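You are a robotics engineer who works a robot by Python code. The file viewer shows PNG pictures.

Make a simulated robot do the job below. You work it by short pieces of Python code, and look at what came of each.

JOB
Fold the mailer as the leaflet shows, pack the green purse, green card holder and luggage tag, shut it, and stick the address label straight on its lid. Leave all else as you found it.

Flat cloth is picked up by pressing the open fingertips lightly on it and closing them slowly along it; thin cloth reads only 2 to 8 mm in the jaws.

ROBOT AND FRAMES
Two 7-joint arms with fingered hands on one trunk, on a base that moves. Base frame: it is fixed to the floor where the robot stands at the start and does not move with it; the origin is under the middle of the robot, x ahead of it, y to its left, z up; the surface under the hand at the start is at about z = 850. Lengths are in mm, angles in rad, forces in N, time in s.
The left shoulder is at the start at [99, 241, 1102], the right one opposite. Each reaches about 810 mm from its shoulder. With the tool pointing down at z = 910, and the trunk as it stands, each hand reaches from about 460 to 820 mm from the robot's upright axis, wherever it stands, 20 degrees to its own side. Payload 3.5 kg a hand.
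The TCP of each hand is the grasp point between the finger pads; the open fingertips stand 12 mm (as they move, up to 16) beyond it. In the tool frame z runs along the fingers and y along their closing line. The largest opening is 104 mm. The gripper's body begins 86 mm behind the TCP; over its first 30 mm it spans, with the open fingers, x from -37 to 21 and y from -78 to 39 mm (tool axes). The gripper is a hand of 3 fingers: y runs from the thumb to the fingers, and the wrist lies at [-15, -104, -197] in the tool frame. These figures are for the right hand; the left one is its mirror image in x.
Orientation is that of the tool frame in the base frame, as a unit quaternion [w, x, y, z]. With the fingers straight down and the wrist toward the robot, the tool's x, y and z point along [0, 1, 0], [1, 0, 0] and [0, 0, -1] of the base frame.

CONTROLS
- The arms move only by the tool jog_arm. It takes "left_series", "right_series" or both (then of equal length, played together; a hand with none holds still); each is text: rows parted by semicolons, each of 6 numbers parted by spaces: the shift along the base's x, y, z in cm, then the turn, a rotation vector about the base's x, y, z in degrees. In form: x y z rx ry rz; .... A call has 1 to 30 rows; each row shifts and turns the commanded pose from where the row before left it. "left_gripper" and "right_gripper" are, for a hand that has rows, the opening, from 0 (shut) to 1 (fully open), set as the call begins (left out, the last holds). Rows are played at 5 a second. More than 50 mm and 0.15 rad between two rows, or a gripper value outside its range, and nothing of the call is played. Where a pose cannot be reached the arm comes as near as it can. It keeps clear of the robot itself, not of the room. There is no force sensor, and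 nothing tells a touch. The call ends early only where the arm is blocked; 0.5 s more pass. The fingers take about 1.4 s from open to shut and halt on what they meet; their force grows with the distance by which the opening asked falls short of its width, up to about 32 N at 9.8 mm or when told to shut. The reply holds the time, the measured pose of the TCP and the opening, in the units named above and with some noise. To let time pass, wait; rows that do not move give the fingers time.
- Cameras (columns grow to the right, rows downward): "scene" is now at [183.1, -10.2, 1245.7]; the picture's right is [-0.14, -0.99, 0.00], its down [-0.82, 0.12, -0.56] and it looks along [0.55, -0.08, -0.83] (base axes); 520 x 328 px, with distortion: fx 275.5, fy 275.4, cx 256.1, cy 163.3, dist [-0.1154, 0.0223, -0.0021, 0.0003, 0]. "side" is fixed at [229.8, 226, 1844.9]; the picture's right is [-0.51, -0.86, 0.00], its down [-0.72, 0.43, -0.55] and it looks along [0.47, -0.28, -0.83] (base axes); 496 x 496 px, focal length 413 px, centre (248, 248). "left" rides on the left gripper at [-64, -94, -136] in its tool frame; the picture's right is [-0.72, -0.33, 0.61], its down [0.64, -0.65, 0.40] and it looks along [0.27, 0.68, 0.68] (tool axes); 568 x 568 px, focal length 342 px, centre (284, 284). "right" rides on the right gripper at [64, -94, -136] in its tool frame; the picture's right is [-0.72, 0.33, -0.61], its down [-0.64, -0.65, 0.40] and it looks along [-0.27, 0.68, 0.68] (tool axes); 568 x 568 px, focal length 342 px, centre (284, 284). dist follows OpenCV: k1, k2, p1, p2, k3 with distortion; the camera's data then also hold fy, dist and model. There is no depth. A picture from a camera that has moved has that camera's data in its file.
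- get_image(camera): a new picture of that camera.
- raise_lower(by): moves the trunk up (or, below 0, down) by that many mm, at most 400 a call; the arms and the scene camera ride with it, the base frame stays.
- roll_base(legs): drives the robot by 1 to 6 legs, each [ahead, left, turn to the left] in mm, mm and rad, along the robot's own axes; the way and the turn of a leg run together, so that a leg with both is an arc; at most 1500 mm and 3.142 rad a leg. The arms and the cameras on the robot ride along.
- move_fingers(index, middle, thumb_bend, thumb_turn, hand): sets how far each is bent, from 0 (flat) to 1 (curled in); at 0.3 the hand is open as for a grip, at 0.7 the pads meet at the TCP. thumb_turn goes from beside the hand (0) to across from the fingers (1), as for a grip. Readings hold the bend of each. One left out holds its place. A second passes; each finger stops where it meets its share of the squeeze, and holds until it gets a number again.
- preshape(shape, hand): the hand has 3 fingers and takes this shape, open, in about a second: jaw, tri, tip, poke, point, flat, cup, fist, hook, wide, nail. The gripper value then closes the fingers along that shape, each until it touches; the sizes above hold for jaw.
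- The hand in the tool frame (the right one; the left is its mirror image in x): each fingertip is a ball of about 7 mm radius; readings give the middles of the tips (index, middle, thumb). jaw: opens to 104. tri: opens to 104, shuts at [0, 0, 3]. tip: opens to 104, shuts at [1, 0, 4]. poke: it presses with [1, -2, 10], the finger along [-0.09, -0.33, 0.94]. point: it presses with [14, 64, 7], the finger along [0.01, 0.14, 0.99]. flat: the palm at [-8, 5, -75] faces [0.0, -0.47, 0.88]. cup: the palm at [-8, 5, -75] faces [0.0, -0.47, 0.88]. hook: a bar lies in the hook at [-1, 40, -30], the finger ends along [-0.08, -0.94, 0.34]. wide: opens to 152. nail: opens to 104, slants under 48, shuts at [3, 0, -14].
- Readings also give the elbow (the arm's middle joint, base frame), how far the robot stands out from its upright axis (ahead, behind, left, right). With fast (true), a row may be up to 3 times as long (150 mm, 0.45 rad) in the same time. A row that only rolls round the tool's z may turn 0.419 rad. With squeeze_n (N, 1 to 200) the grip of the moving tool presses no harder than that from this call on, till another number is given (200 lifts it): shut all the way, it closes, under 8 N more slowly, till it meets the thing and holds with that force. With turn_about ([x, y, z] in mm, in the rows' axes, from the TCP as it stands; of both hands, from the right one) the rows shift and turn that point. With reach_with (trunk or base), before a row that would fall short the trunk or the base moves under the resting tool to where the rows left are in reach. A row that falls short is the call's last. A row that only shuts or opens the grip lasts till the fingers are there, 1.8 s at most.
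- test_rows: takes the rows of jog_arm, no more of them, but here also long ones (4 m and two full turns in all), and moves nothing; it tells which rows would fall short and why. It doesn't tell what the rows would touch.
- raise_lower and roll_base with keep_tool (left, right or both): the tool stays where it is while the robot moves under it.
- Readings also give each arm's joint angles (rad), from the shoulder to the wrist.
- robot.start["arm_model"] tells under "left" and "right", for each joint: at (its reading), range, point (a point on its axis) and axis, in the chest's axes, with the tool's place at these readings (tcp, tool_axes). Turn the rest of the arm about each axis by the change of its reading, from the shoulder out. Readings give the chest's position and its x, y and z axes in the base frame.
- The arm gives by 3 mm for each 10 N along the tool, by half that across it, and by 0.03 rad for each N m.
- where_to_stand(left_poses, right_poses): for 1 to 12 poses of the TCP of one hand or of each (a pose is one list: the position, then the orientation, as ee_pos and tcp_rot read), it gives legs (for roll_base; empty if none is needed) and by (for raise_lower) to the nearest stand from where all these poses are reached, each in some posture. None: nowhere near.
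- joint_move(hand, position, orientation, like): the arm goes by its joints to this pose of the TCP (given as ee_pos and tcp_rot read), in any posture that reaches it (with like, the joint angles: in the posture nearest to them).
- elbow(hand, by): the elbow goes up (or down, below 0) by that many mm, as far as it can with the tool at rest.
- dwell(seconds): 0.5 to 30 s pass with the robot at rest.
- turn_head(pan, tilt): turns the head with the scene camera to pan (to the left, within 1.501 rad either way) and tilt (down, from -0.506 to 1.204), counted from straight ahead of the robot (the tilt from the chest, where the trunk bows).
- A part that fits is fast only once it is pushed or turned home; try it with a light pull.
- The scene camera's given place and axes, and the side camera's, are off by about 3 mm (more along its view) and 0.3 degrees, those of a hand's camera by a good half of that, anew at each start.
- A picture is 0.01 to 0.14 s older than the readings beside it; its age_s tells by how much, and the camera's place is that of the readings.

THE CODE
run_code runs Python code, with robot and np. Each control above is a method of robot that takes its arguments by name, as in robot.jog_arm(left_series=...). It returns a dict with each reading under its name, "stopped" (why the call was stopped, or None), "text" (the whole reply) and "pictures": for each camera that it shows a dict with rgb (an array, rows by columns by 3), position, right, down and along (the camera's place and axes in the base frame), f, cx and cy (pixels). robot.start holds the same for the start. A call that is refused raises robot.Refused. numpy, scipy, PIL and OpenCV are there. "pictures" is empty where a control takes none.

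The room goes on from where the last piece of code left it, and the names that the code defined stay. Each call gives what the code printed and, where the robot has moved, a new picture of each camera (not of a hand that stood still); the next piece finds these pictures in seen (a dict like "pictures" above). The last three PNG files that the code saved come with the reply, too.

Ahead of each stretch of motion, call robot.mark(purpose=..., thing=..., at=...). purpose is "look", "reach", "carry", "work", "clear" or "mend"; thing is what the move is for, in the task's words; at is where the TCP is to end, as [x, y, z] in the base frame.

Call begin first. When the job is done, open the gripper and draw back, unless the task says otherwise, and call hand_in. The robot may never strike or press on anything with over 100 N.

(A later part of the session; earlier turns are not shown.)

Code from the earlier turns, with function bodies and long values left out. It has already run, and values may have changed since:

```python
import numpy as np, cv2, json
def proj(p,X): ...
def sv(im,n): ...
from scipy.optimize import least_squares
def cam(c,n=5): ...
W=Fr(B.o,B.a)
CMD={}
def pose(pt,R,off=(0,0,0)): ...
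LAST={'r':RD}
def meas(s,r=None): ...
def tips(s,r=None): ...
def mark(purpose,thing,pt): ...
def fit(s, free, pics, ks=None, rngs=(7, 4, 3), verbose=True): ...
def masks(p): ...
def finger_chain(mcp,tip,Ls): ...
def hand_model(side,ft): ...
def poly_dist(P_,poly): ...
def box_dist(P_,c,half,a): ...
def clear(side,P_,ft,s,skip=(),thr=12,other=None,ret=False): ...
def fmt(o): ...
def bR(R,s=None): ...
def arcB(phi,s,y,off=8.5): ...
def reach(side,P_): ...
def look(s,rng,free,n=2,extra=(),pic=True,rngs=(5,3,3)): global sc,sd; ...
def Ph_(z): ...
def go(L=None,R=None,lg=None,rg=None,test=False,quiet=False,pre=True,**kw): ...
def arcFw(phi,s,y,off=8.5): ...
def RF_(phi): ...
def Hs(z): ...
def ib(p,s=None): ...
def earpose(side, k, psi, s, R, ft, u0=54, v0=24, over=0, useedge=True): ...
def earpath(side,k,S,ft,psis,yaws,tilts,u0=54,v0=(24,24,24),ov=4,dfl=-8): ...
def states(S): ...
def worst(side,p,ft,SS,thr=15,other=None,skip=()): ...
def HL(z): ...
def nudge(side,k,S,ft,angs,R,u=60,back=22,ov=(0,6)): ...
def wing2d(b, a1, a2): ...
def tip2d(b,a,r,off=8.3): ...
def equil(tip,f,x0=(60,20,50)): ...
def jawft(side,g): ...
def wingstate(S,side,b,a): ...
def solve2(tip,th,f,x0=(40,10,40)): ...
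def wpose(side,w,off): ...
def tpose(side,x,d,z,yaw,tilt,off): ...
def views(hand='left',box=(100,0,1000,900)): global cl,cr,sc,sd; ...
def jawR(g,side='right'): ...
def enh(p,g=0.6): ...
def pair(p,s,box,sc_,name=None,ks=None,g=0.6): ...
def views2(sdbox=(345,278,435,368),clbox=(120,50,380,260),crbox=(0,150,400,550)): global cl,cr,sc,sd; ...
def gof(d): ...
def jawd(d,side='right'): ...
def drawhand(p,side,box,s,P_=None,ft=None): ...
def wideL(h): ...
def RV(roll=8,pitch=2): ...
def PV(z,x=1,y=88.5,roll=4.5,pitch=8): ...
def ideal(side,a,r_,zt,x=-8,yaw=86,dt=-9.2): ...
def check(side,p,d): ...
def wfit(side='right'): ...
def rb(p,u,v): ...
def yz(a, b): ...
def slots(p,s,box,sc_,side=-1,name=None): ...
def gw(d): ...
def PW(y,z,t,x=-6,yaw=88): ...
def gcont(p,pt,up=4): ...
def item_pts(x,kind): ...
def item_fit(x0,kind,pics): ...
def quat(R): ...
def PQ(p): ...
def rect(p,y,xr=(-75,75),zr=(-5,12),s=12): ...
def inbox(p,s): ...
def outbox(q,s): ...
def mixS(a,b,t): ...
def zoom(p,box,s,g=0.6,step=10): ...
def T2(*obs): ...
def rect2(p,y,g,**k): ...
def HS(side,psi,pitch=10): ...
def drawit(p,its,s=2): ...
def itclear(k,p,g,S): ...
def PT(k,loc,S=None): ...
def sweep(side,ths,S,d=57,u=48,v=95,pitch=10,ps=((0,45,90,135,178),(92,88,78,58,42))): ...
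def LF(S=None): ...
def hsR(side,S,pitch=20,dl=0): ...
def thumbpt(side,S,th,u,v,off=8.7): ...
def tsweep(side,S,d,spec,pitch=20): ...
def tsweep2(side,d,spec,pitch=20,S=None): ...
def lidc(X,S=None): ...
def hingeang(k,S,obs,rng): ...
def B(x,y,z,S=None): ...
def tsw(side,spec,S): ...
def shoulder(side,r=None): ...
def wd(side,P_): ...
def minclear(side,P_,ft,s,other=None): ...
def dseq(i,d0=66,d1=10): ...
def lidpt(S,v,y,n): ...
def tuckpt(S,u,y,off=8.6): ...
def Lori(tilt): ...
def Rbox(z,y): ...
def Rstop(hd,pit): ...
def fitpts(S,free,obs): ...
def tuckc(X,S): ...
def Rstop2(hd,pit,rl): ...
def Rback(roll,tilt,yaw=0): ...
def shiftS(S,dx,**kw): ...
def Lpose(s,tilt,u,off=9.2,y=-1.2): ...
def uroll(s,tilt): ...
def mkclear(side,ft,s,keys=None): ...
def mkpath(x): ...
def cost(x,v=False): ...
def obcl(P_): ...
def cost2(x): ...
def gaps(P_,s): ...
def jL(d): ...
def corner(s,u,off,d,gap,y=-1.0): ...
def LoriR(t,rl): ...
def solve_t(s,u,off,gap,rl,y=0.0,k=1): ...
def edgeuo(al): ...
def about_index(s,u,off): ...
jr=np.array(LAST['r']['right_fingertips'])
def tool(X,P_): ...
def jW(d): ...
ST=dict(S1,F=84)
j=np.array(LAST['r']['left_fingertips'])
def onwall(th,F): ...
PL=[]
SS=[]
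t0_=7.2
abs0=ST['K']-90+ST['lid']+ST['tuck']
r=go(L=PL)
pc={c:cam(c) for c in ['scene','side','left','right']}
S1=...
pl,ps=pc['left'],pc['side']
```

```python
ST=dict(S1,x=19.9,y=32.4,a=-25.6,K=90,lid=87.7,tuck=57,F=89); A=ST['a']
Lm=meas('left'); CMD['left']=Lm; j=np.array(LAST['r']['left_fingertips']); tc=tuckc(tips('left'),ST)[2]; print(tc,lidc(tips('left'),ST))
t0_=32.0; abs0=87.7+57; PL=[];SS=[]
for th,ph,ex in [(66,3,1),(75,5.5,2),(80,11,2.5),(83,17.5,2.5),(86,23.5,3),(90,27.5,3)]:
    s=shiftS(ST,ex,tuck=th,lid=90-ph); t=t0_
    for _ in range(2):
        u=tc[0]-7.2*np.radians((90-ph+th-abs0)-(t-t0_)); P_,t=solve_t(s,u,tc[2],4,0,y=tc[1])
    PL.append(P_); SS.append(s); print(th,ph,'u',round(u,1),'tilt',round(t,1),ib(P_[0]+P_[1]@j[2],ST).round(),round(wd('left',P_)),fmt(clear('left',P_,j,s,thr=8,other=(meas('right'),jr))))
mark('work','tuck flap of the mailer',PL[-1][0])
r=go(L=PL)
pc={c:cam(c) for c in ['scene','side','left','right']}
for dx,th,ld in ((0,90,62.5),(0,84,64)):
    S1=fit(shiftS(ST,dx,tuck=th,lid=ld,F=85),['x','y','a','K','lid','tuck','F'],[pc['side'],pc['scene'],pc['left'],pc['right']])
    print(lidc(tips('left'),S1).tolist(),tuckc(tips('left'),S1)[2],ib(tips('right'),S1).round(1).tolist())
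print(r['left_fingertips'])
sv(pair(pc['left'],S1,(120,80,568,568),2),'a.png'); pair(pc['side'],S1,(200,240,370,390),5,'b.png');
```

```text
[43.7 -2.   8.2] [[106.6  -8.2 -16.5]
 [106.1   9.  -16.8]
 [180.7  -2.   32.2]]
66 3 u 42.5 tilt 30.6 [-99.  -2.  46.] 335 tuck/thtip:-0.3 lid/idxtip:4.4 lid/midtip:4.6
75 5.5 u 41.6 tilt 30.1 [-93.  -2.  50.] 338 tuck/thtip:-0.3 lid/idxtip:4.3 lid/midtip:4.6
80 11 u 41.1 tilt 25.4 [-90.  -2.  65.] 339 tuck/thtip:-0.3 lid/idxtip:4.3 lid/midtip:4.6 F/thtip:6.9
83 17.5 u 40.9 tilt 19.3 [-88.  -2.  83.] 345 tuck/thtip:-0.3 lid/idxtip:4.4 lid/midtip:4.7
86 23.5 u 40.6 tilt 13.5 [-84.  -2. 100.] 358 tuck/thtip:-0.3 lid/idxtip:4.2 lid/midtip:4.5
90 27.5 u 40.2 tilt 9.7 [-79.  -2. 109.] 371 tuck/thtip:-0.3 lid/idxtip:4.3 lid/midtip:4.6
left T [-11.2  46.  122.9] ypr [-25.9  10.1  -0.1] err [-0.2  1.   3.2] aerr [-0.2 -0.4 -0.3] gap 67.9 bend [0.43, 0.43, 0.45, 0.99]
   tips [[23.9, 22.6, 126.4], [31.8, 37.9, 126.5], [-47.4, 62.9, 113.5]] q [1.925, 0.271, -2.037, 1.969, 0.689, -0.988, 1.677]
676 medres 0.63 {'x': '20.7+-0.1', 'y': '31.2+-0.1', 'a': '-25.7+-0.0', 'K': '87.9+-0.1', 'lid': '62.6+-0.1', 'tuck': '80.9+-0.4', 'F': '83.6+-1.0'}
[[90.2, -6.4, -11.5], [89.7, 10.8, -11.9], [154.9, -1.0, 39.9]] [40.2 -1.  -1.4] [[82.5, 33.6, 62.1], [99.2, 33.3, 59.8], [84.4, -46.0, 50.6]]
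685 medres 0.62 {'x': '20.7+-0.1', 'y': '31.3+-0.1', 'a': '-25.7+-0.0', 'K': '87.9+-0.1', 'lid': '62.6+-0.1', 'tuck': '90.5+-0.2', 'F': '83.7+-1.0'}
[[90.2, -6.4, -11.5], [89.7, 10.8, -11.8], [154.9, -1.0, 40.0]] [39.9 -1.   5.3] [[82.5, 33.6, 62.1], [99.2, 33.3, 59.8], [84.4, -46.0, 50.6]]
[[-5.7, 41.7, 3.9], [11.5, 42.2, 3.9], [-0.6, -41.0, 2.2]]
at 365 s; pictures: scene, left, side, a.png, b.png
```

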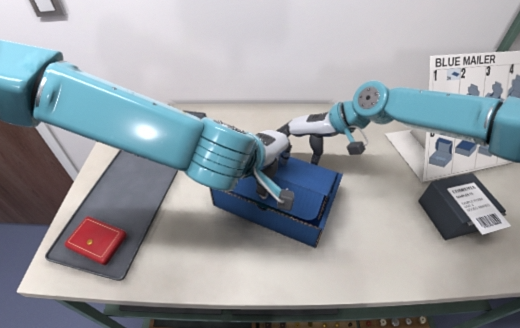

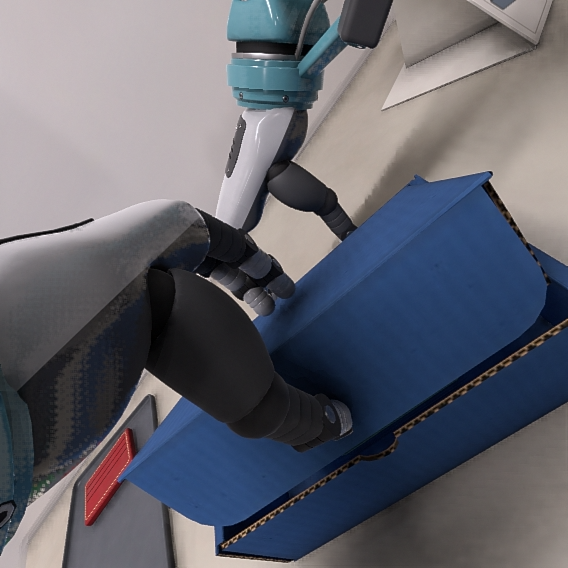

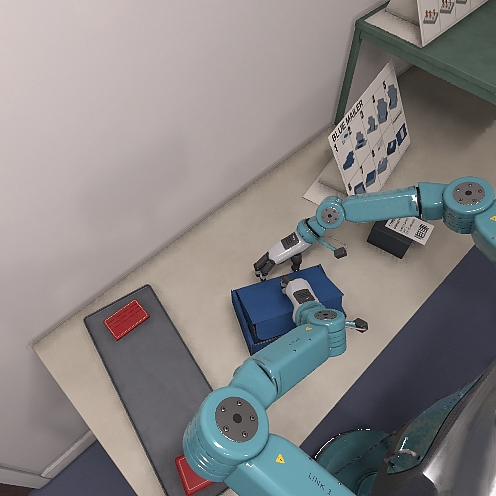

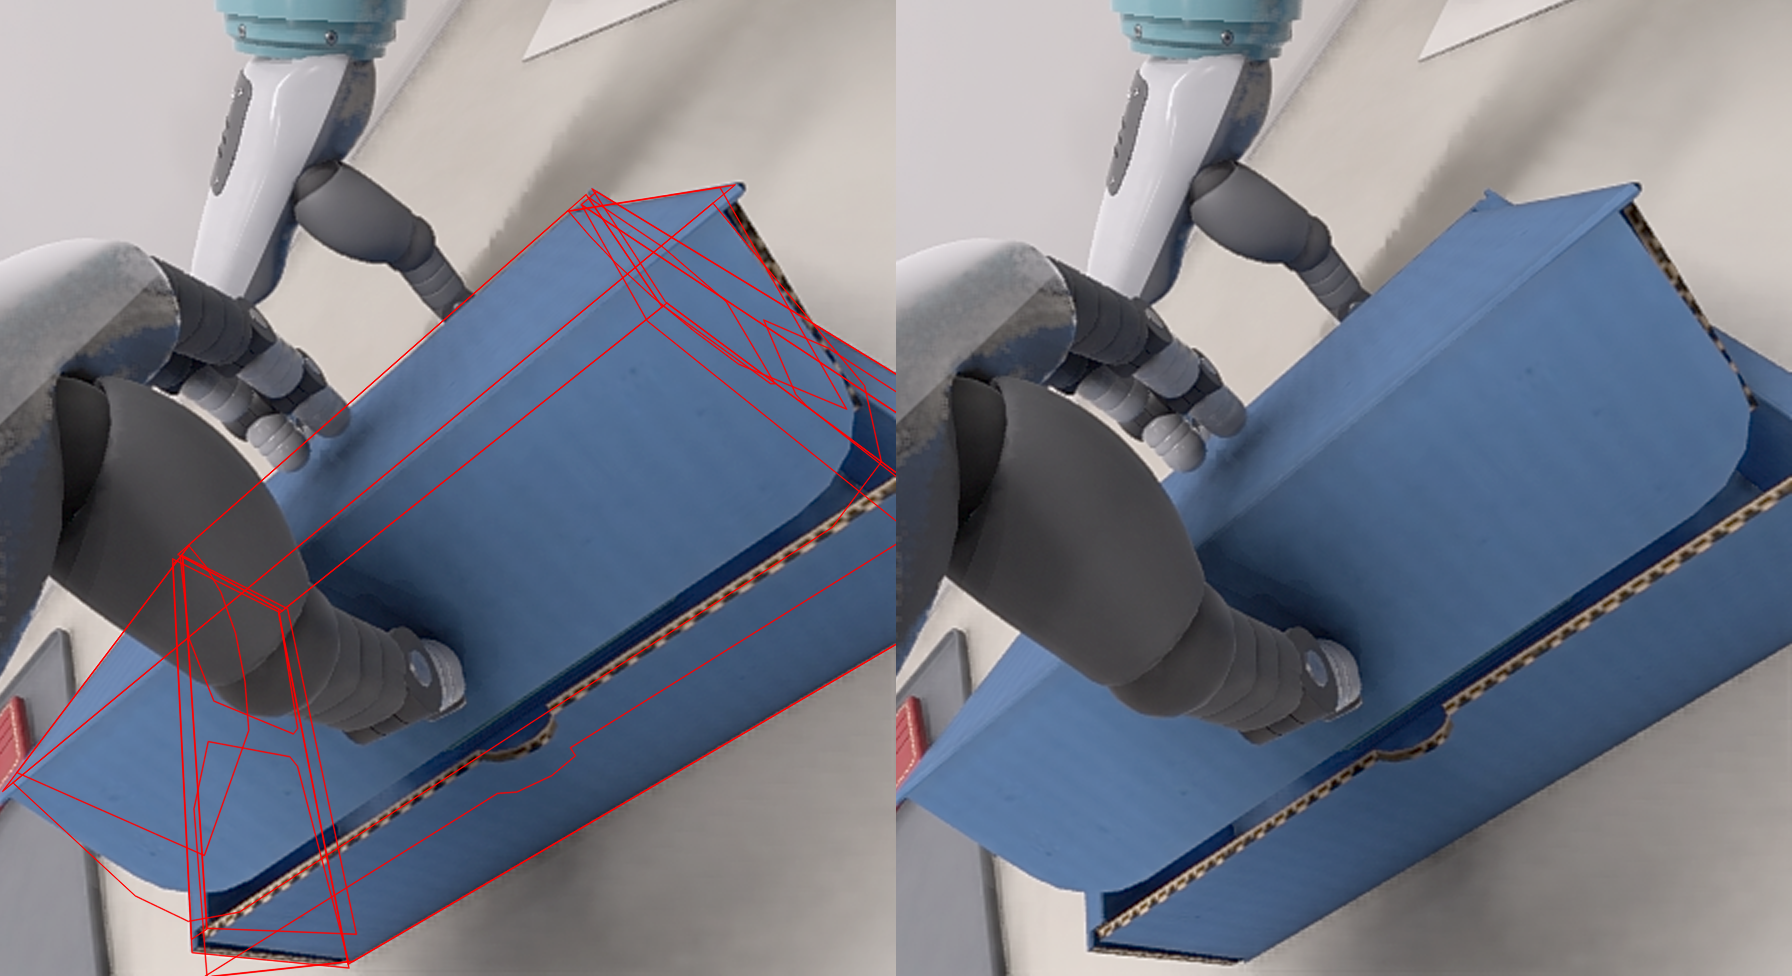

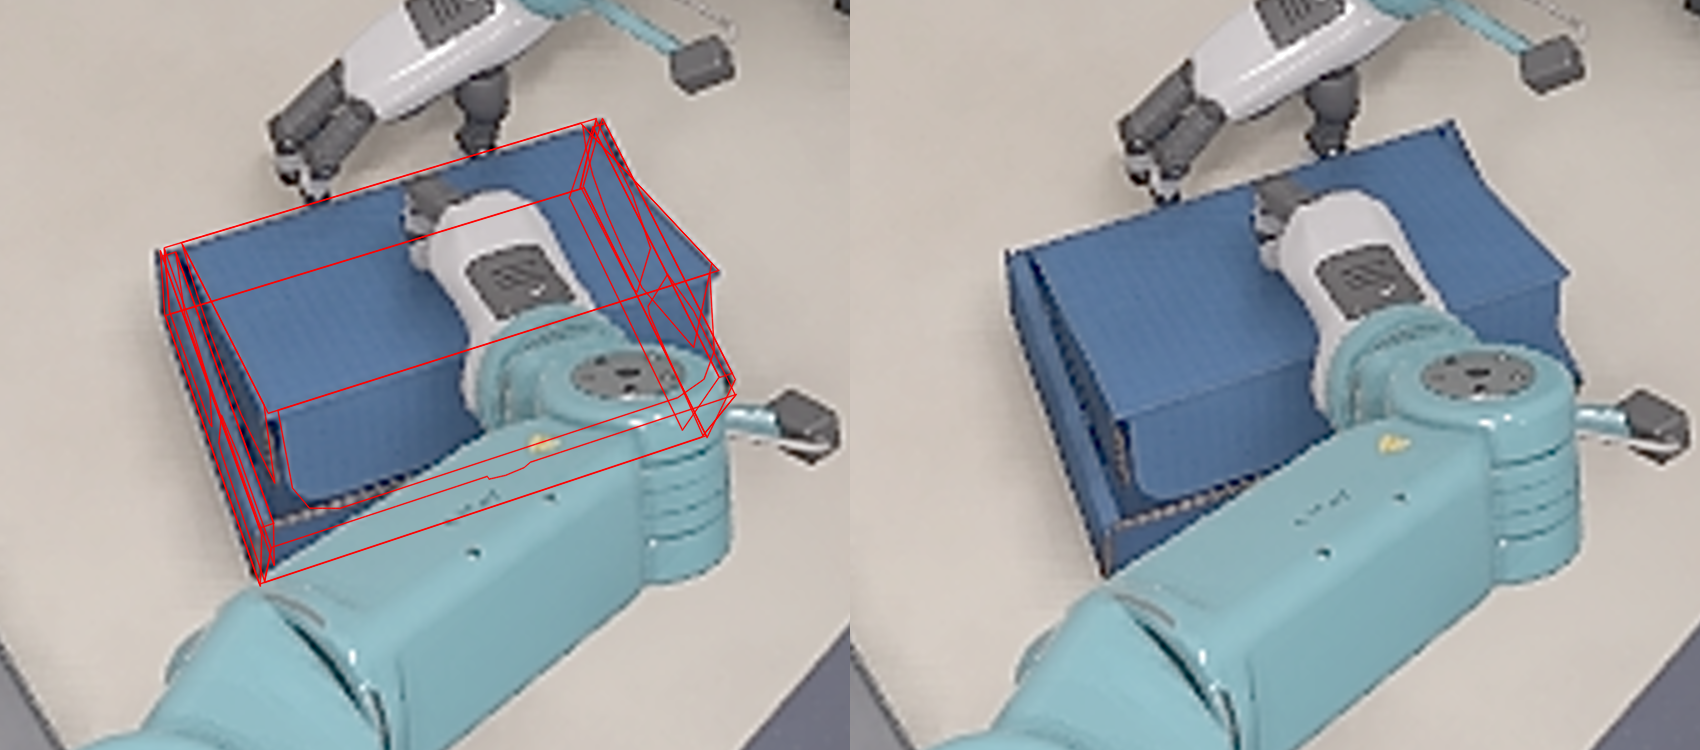

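```python
pl,ps=pc['left'],pc['side']
def fitlines(S,free,obs,w0=60):
    x0=np.array([S[k] for k in free],float)
    def rs(x):
        s=dict(S,**dict(zip(free,x))); o=[]
        for p,k,a,b,uv in obs:
            t=np.linspace(0,1,25)[:,None]; X=np.array([PT(k,q,s) for q in np.array(a)*(1-t)+np.array(b)*t]); U=proj(p,W.w(X))
            i=int(np.clip(np.argmin(np.linalg.norm(U-uv,axis=1)),1,23)); d=U[i+1]-U[i-1]; d/=np.linalg.norm(d); e=np.array(uv)-U[i]; o.append(d[0]*e[1]-d[1]*e[0])
        return np.r_[o,(x-x0)/w0]
    so=least_squares(rs,x0); print(so.fun[:len(obs)].round(1)); s=dict(S,**dict(zip(free,so.x))); print({k:round(float(s[k]),1) for k in free}); return s
Ftop=((71,-118,0),(71,118,0)); Tedge=((65.3,-85,-1),(65.3,85,-1)); Crease=((150.7,-109,-0.7),(150.7,109,-0.7)); Fbot=((0,-118,-1),(0,118,-1)); Hinge=((-0.5,-109,-1),(-0.5,109,-1))
obs=[(pl,'F',*Ftop,uv) for uv in ((225,546),(361,457.5),(397,435),(565,325))]+[(ps,'F',*Ftop,uv) for uv in ((254,344.4),(280,337.4))]
obs+=[(pl,'tuck',*Tedge,uv) for uv in ((332,462.5),(472,367.5),(515,339),(242,520))]+[(ps,'tuck',*Tedge,uv) for uv in ((266,339.6),(282,334.6))]
obs+=[(pl,'lid',*Crease,uv) for uv in ((482,181),(292,340),(130,466))]+[(ps,'lid',*Crease,uv) for uv in ((256,323),(290,312.6),(338,296.2))]
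S2=fitlines(dict(S1,F=90,tuck=96),['F','tuck','lid','K'],obs)
print('edge',ib(PT('tuck',[65.3,0,-1],S2),S2),'walltop',ib(PT('F',[71,30,1],S2),S2),'crease',ib(PT('lid',[150,0,0],S2),S2),'thumb',tuckc(tips('left'),S2)[2],ib(tips('left'),S2)[2],lidc(tips('left'),S2)[0])
sv(pair(pl,S2,(120,80,568,568),2),'a.png'); pair(ps,S2,(220,280,350,370),7,'b.png');
```

```text
[ 0.1 -0.2  0.5 -0.3 -0.9  0.5 -1.3  0.4  0.3  0.7 -0.2 -0.5 -0.6 -2.3  3.6 -0.1 -0.5  0.7]
{'F': 91.3, 'tuck': 101.9, 'lid': 60.2, 'K': 90.1}
edge [-74.6   0.   84.5] walltop [-74.1 -30.   72.2] crease [-53.7  -0.  146.3] thumb [37.8 -1.  10.4] [-75.1  -1.  113.5] [ 87.8  -6.4 -12.5]
at 365 s; pictures: a.png, b.png
```

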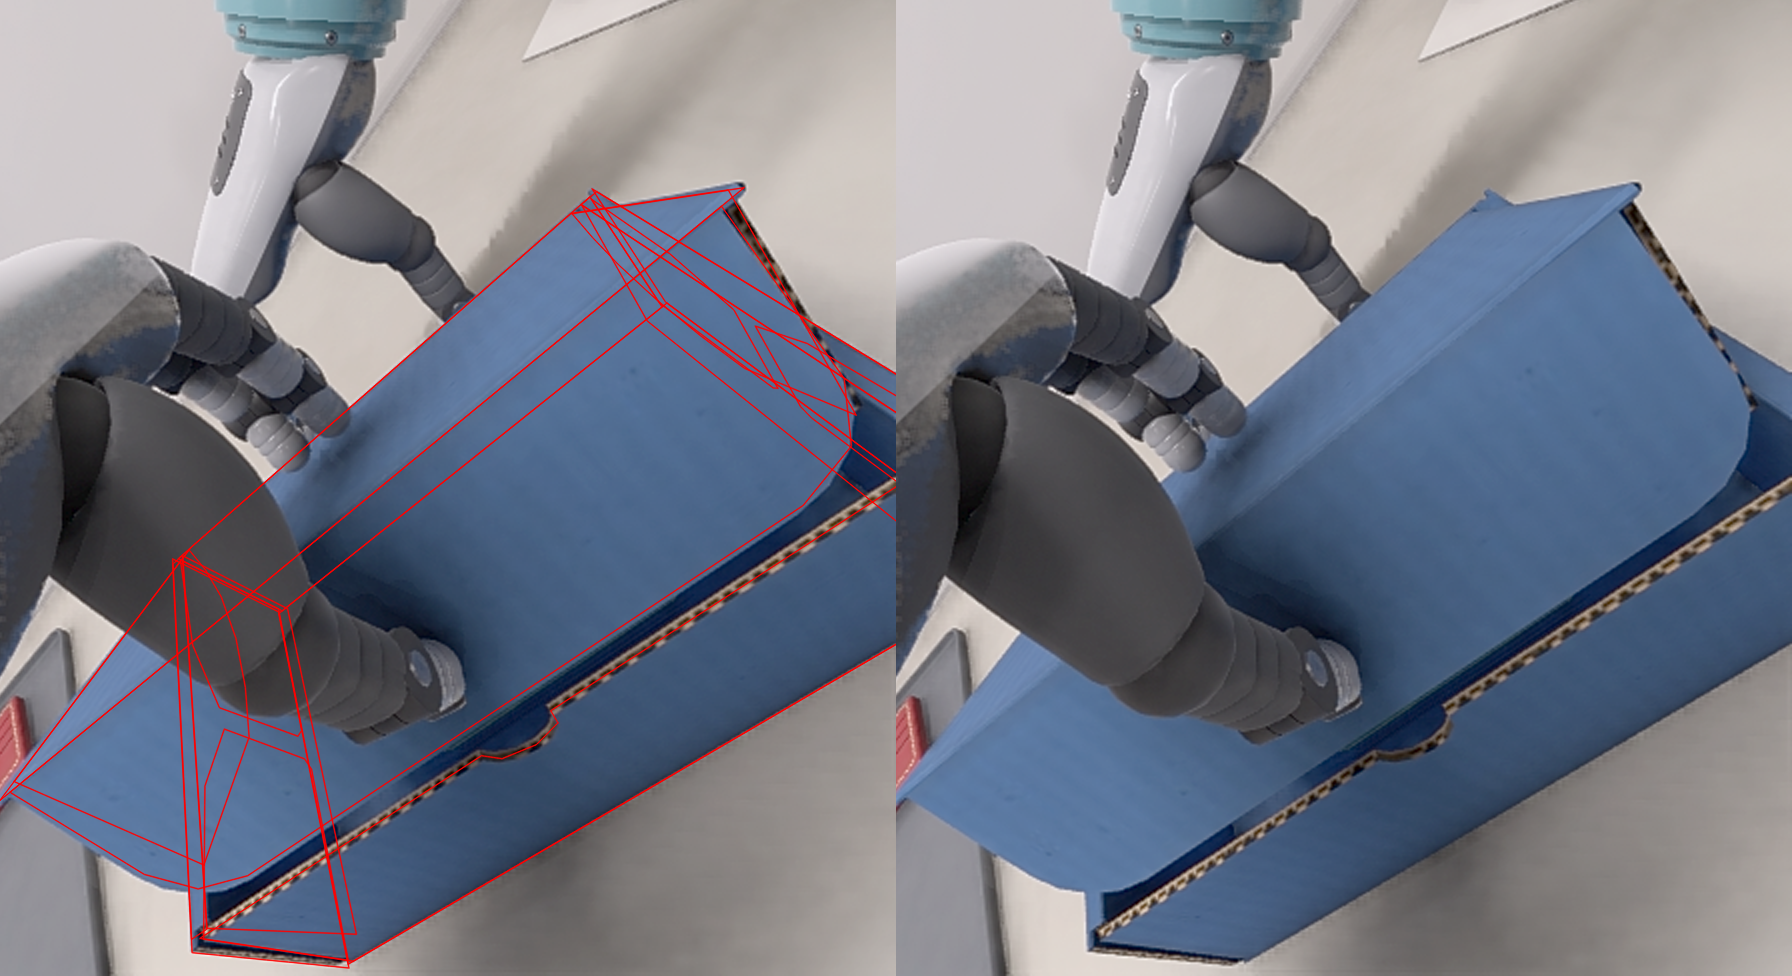

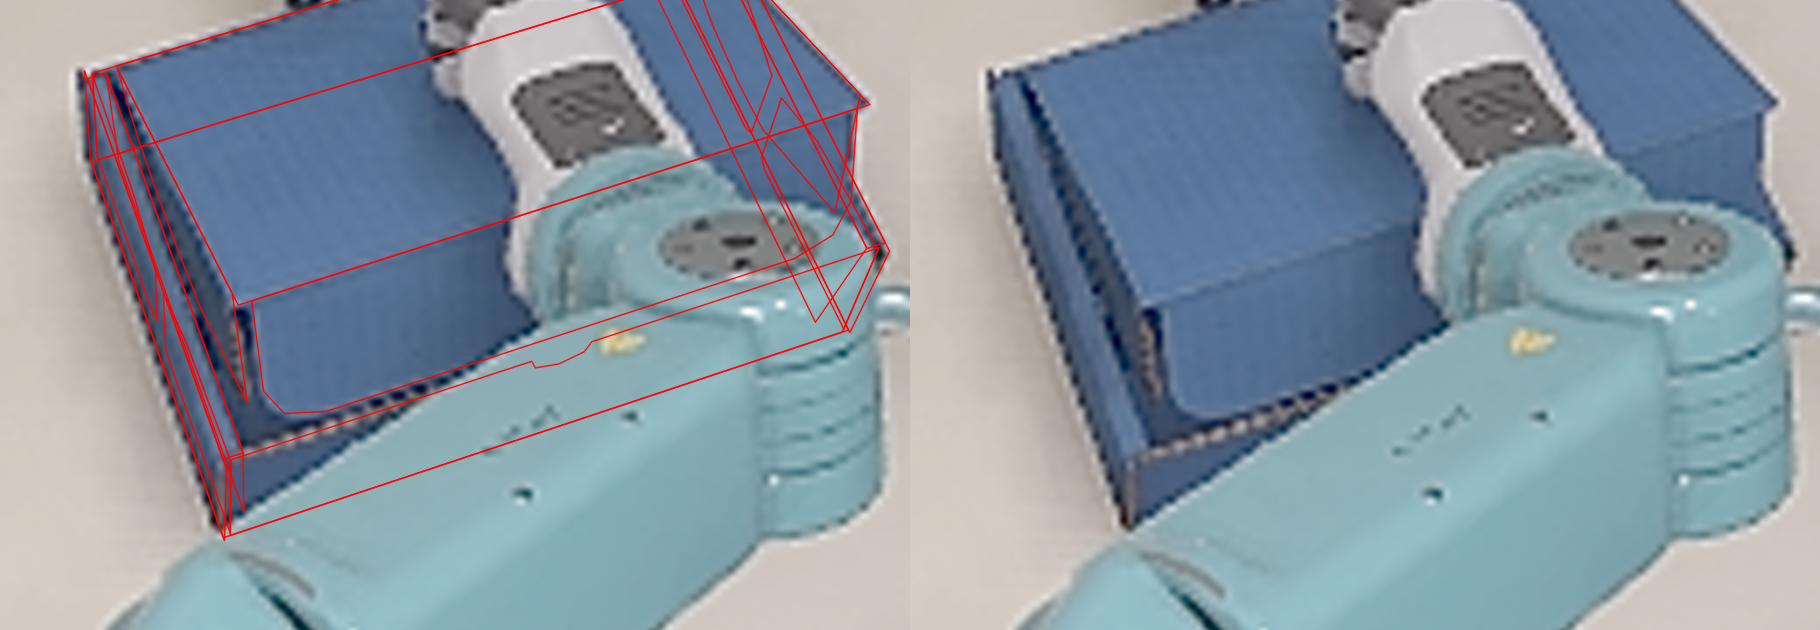

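```python
ST=dict(S2); A=ST['a']; Lm=meas('left'); CMD['left']=Lm; j=np.array(LAST['r']['left_fingertips']); tc=tuckc(tips('left'),ST)[2]
t0_=10.1; abs0=60.3+101.9; PL=[];SS=[]
for th,ph,gap in [(105.5,29,4),(108,26.5,3.5),(108,23.5,2),(106,20.3,0.5)]:
    s=dict(ST,tuck=th,lid=90-ph); t=t0_
    for _ in range(2):
        u=tc[0]-7.2*np.radians((90-ph+th-abs0)-(t-t0_)); P_,t=solve_t(s,u,tc[2],gap,0,y=-0.5)
    PL.append(P_); SS.append(s); print(th,ph,'u',round(u,1),'tilt',round(t,1),'thumb',ib(P_[0]+P_[1]@j[2],ST).round(),'edge',ib(PT('tuck',[65.3,0,-1],s),s).round(1),fmt(clear('left',P_,j,s,thr=12,other=(meas('right'),jr))))
mark('work','lid of the mailer',PL[-1][0])
r=go(L=PL)
pc={c:cam(c) for c in ['scene','side','left']}
print(r['left_fingertips'],lidc(tips('left'),SS[-1]),tuckc(tips('left'),SS[-1])[2])
sv(pair(pc['left'],SS[-1],(120,80,568,568),2),'a.png'); pair(pc['side'],SS[-1],(220,280,350,370),7,'b.png');
```

```text
105.5 29 u 37.3 tilt 10.3 thumb [-73.  -0. 111.] edge [-70.8   0.   81.3] tuck/thtip:1.9 lid/idxtip:4.3 lid/midtip:4.6
108 26.5 u 36.8 tilt 12.0 thumb [-73.  -0. 104.] edge [-68.3   0.   74.3] tuck/thtip:1.9 lid/idxtip:3.8 lid/midtip:4.1
108 23.5 u 36.6 tilt 13.5 thumb [-75.  -0.  96.] edge [-68.2   0.   66.7] tuck/thtip:1.9 lid/idxtip:2.3 lid/midtip:2.6
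106 20.3 u 36.7 tilt 15.6 thumb [-77.  -0.  88.] edge [-69.9   0.   58.8] lid/idxtip:0.9 lid/midtip:1.1 tuck/thtip:1.9 F/thtip:10.6
left T [-9.9 47.3 99.2] ypr [-25.6  15.5  -0.2] err [ 3.8 -0.6 -1.9] aerr [-0.1  0.1  0.1] gap 71.4 bend [0.43, 0.43, 0.42, 0.99]
   tips [[24.8, 24.4, 106.6], [32.7, 39.7, 106.7], [-46.3, 64.7, 84.1]] q [1.834, 0.283, -2.073, 2.009, 0.445, -1.052, 1.805]
[[-5.7, 41.7, 3.9], [11.5, 42.2, 3.9], [0.0, -42.9, 3.7]] [[ 77.6  -4.4  -8.3]
 [ 77.2  12.8  -8.5]
 [146.4   1.1  41. ]] [40.4  1.1  7.8]
at 366 s; pictures: scene, left, side, a.png, b.png
```

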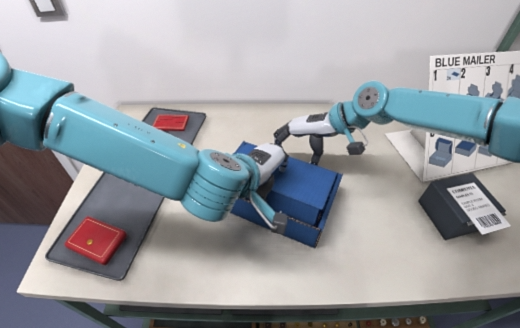

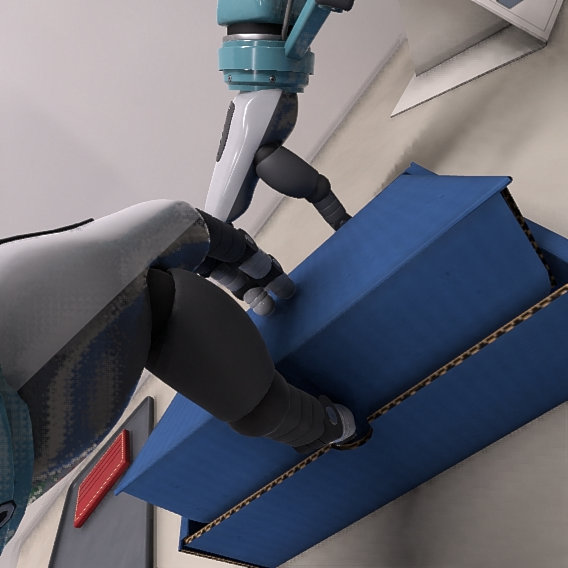

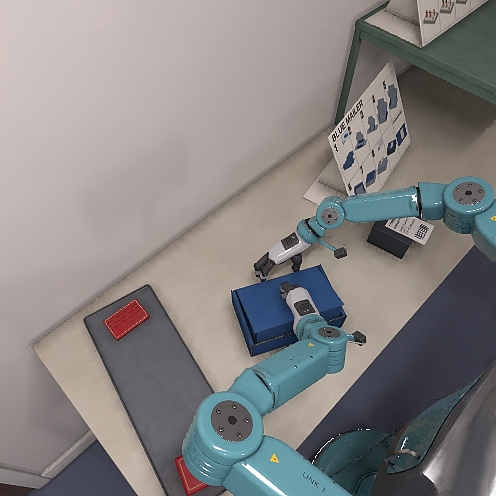

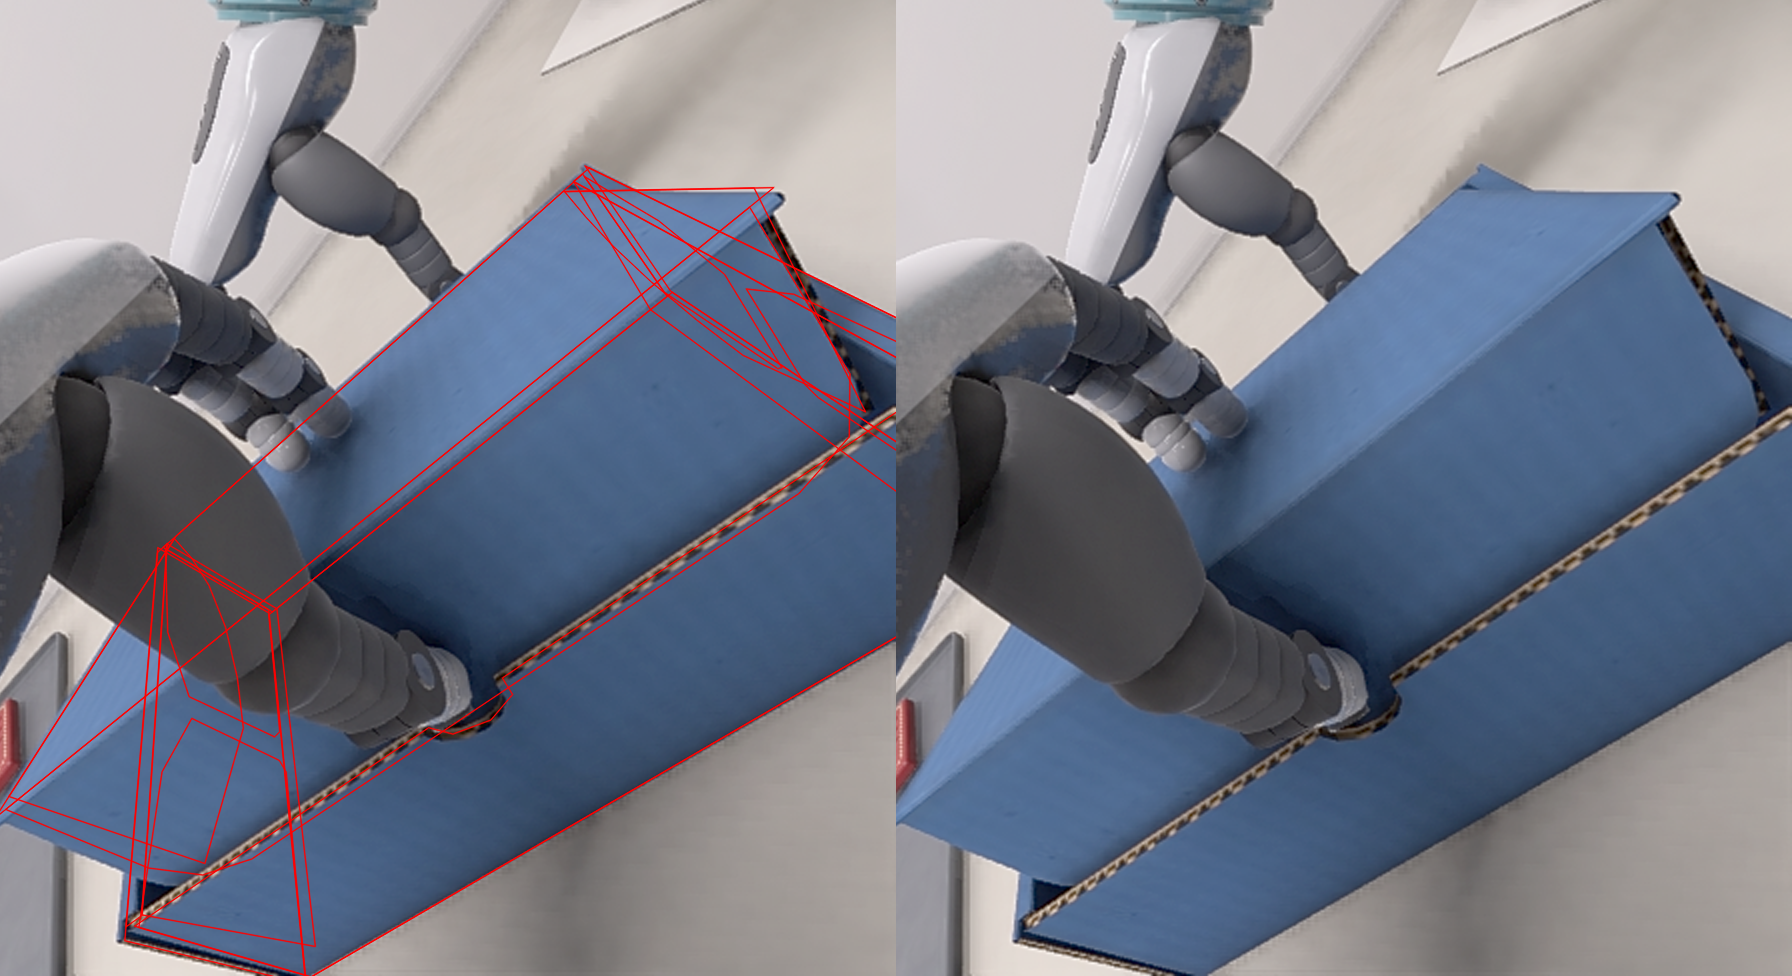

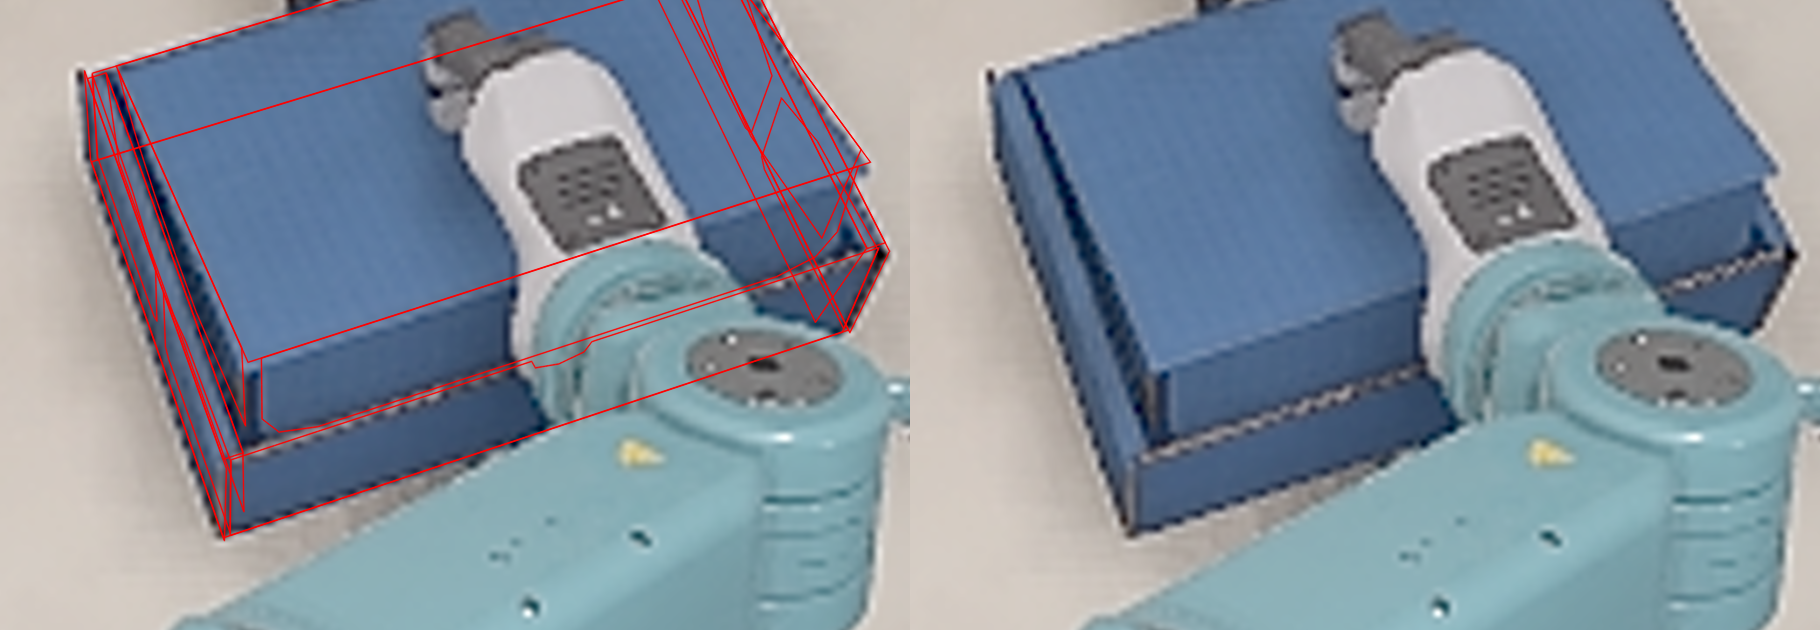

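```python
ST=dict(SS[-1],lid=71); CMD['left']=meas('left'); f0=lidc(tips('left'),ST)[:2].mean(0); print(f0)
jf=np.array([[-5.7,42,3.9],[11.5,42,3.9],[0,-43,3.7]]); PL=[]
for v,ph,n,t in [(90,19,-9.3,15),(104,17.5,-8.4,14),(105,12,-8.2,12.5),(105,6,-8.2,11),(105,1.2,-8.2,10),(105,-1.3,-8.2,10)]:
    s=dict(ST,lid=90-ph,tuck=90+max(ph,0)*0.4,F=85); P_=pose(lidpt(s,v,2.5,n),LoriR(t,0),jf[:2].mean(0)); PL.append(P_)
    print(ph,ib(P_[0]+jf@P_[1].T,ST).round()[[0,2]].tolist(),fmt(clear('left',P_,jf,s,thr=10,other=(meas('right'),jr))))
mark('work','lid of the mailer',PL[-1][0])
r=go(L=PL)
pc={c:cam(c) for c in ['scene','side','left','right']}
S1=fit(dict(ST,lid=90,tuck=88,F=86),['x','y','a','K','lid','F'],[pc['side'],pc['scene'],pc['left'],pc['right']],rngs=(5,4,3))
print(r['left_fingertips'],lidc(tips('left'),S1),ib(tips('left'),S1))
sv(pair(pc['left'],S1,(120,80,568,568),2),'a.png'); pair(pc['side'],S1,(220,255,360,370),6,'b.png');
```

```text
[ 77.2   4.2 -10.2]
19 [[-6.0, -6.0, 110.0], [-88.0, -0.0, 88.0]] lid/idxtip:1.3 lid/midtip:1.3 tuck/thtip:7.1
17.5 [[-20.0, -6.0, 111.0], [-103.0, -0.0, 91.0]] lid/idxtip:0.4 lid/midtip:0.4
12 [[-24.0, -6.0, 102.0], [-107.0, -0.0, 84.0]] lid/idxtip:0.2 lid/midtip:0.2
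6 [[-27.0, -6.0, 91.0], [-110.0, -0.0, 75.0]] lid/idxtip:0.2 lid/midtip:0.2
1.2 [[-28.0, -6.0, 82.0], [-112.0, -0.0, 68.0]] lid/idxtip:0.2 lid/midtip:0.2
-1.3 [[-29.0, -6.0, 78.0], [-112.0, -0.0, 63.0]] lid/idxtip:0.2 lid/midtip:0.2
left T [-43.7  59.7  75.2] ypr [-25.7  10.6   0.3] err [-0.7 -1.8  1. ] aerr [ 0.  -0.6  0. ] gap 70.9 bend [0.43, 0.43, 0.42, 0.99]
   tips [[-8.6, 36.5, 79.0], [-0.7, 51.8, 79.2], [-80.7, 78.0, 64.5]] q [1.799, 0.291, -2.096, 2.068, 0.473, -1.096, 1.803]
843 medres 0.62 {'x': '16.3+-0.1', 'y': '34.1+-0.1', 'a': '-26.0+-0.0', 'K': '89.2+-0.1', 'lid': '76.7+-0.2', 'F': '88.4+-0.2'}
[[-5.7, 41.7, 3.9], [11.5, 42.2, 3.9], [0.4, -42.5, 2.9]] [[ 99.8  -8.7  17.7]
 [ 99.4   8.5  17.5]
 [176.8  -3.   51.9]] [[ -23.4   -8.7   79. ]
 [ -23.     8.5   79.2]
 [-106.4   -3.    64.5]]
at 368 s; pictures: scene, left, side, a.png, b.png
```

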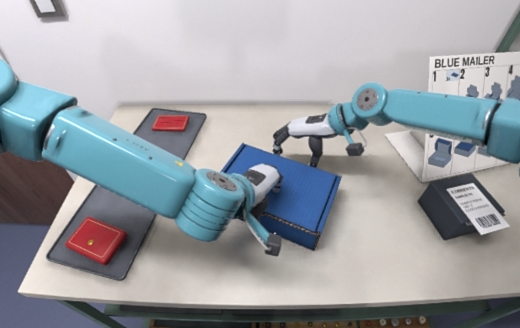

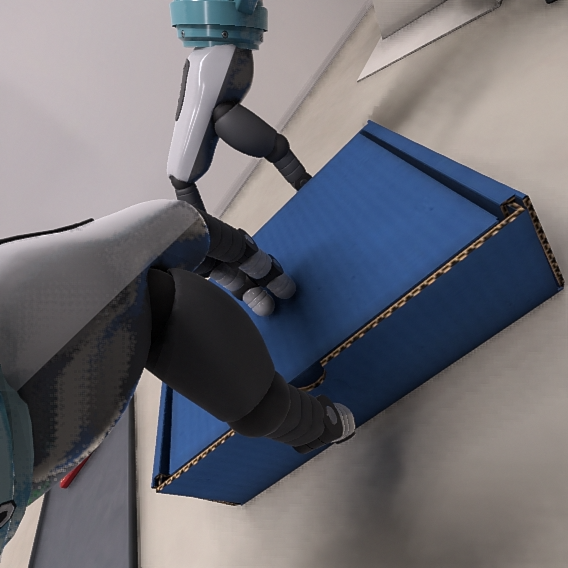

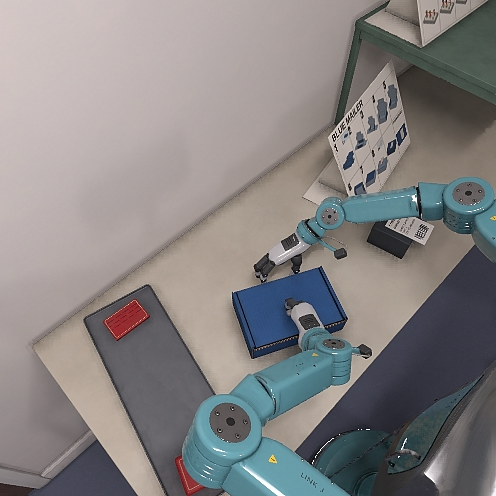

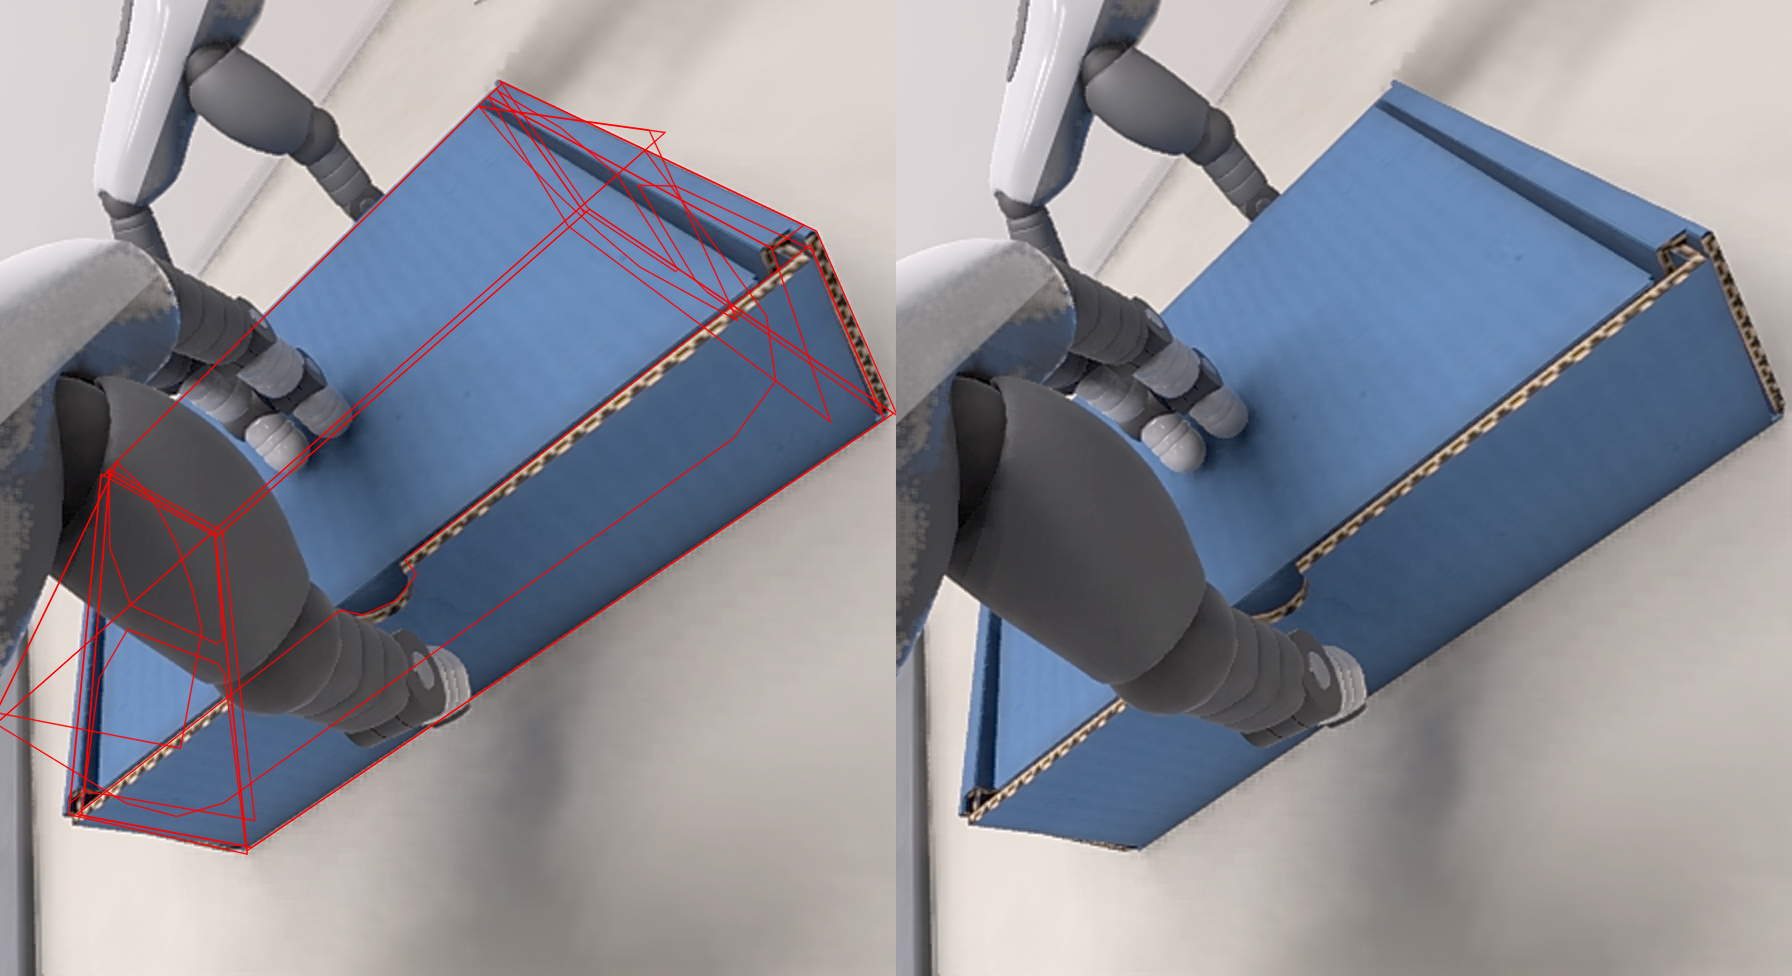

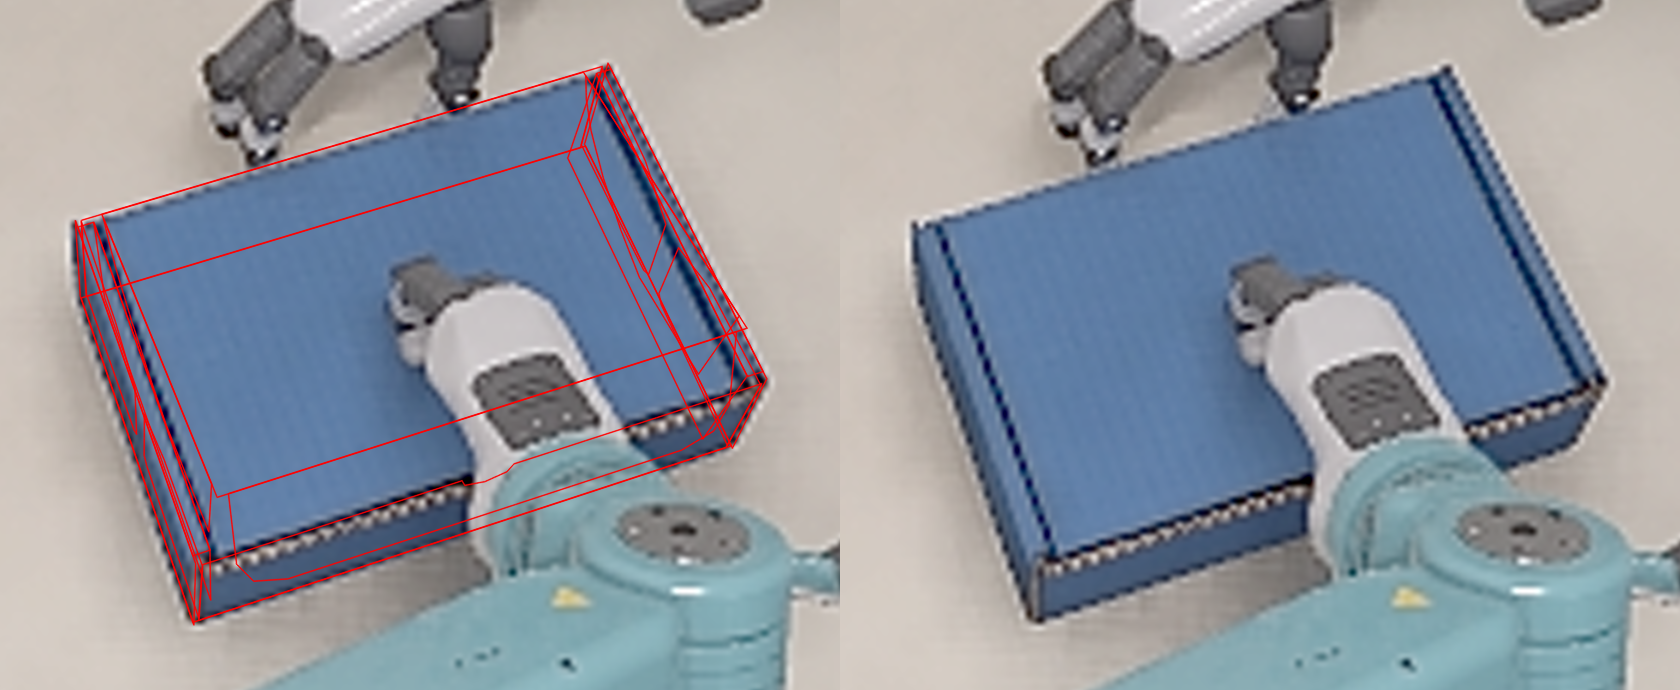

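```python
ST=dict(S1,lid=91,tuck=88)
ps=cam('side',8); psc=cam('scene',8)
a=cv2.resize(psc['rgb'][160:260,410:520],None,fx=9,fy=9,interpolation=cv2.INTER_CUBIC)
b=cv2.resize(enh(ps,0.8)['rgb'][185:275,355:455],None,fx=10,fy=10,interpolation=cv2.INTER_CUBIC)
sv(np.hstack([a,b]),'a.png')
import os; print(sorted([f for f in os.listdir('.') if f.endswith('.png')])[:60]); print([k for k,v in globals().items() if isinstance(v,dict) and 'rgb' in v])
print({k:list(v['pictures']) if 'pictures' in v else None for k,v in {'start':robot.start}.items()})
```

```text
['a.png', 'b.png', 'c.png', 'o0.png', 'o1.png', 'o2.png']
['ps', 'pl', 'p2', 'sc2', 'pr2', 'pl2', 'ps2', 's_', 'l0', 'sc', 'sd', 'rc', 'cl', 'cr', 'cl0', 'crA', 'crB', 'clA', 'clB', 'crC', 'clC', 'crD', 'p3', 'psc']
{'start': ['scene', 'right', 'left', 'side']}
at 368 s; pictures: a.png
```

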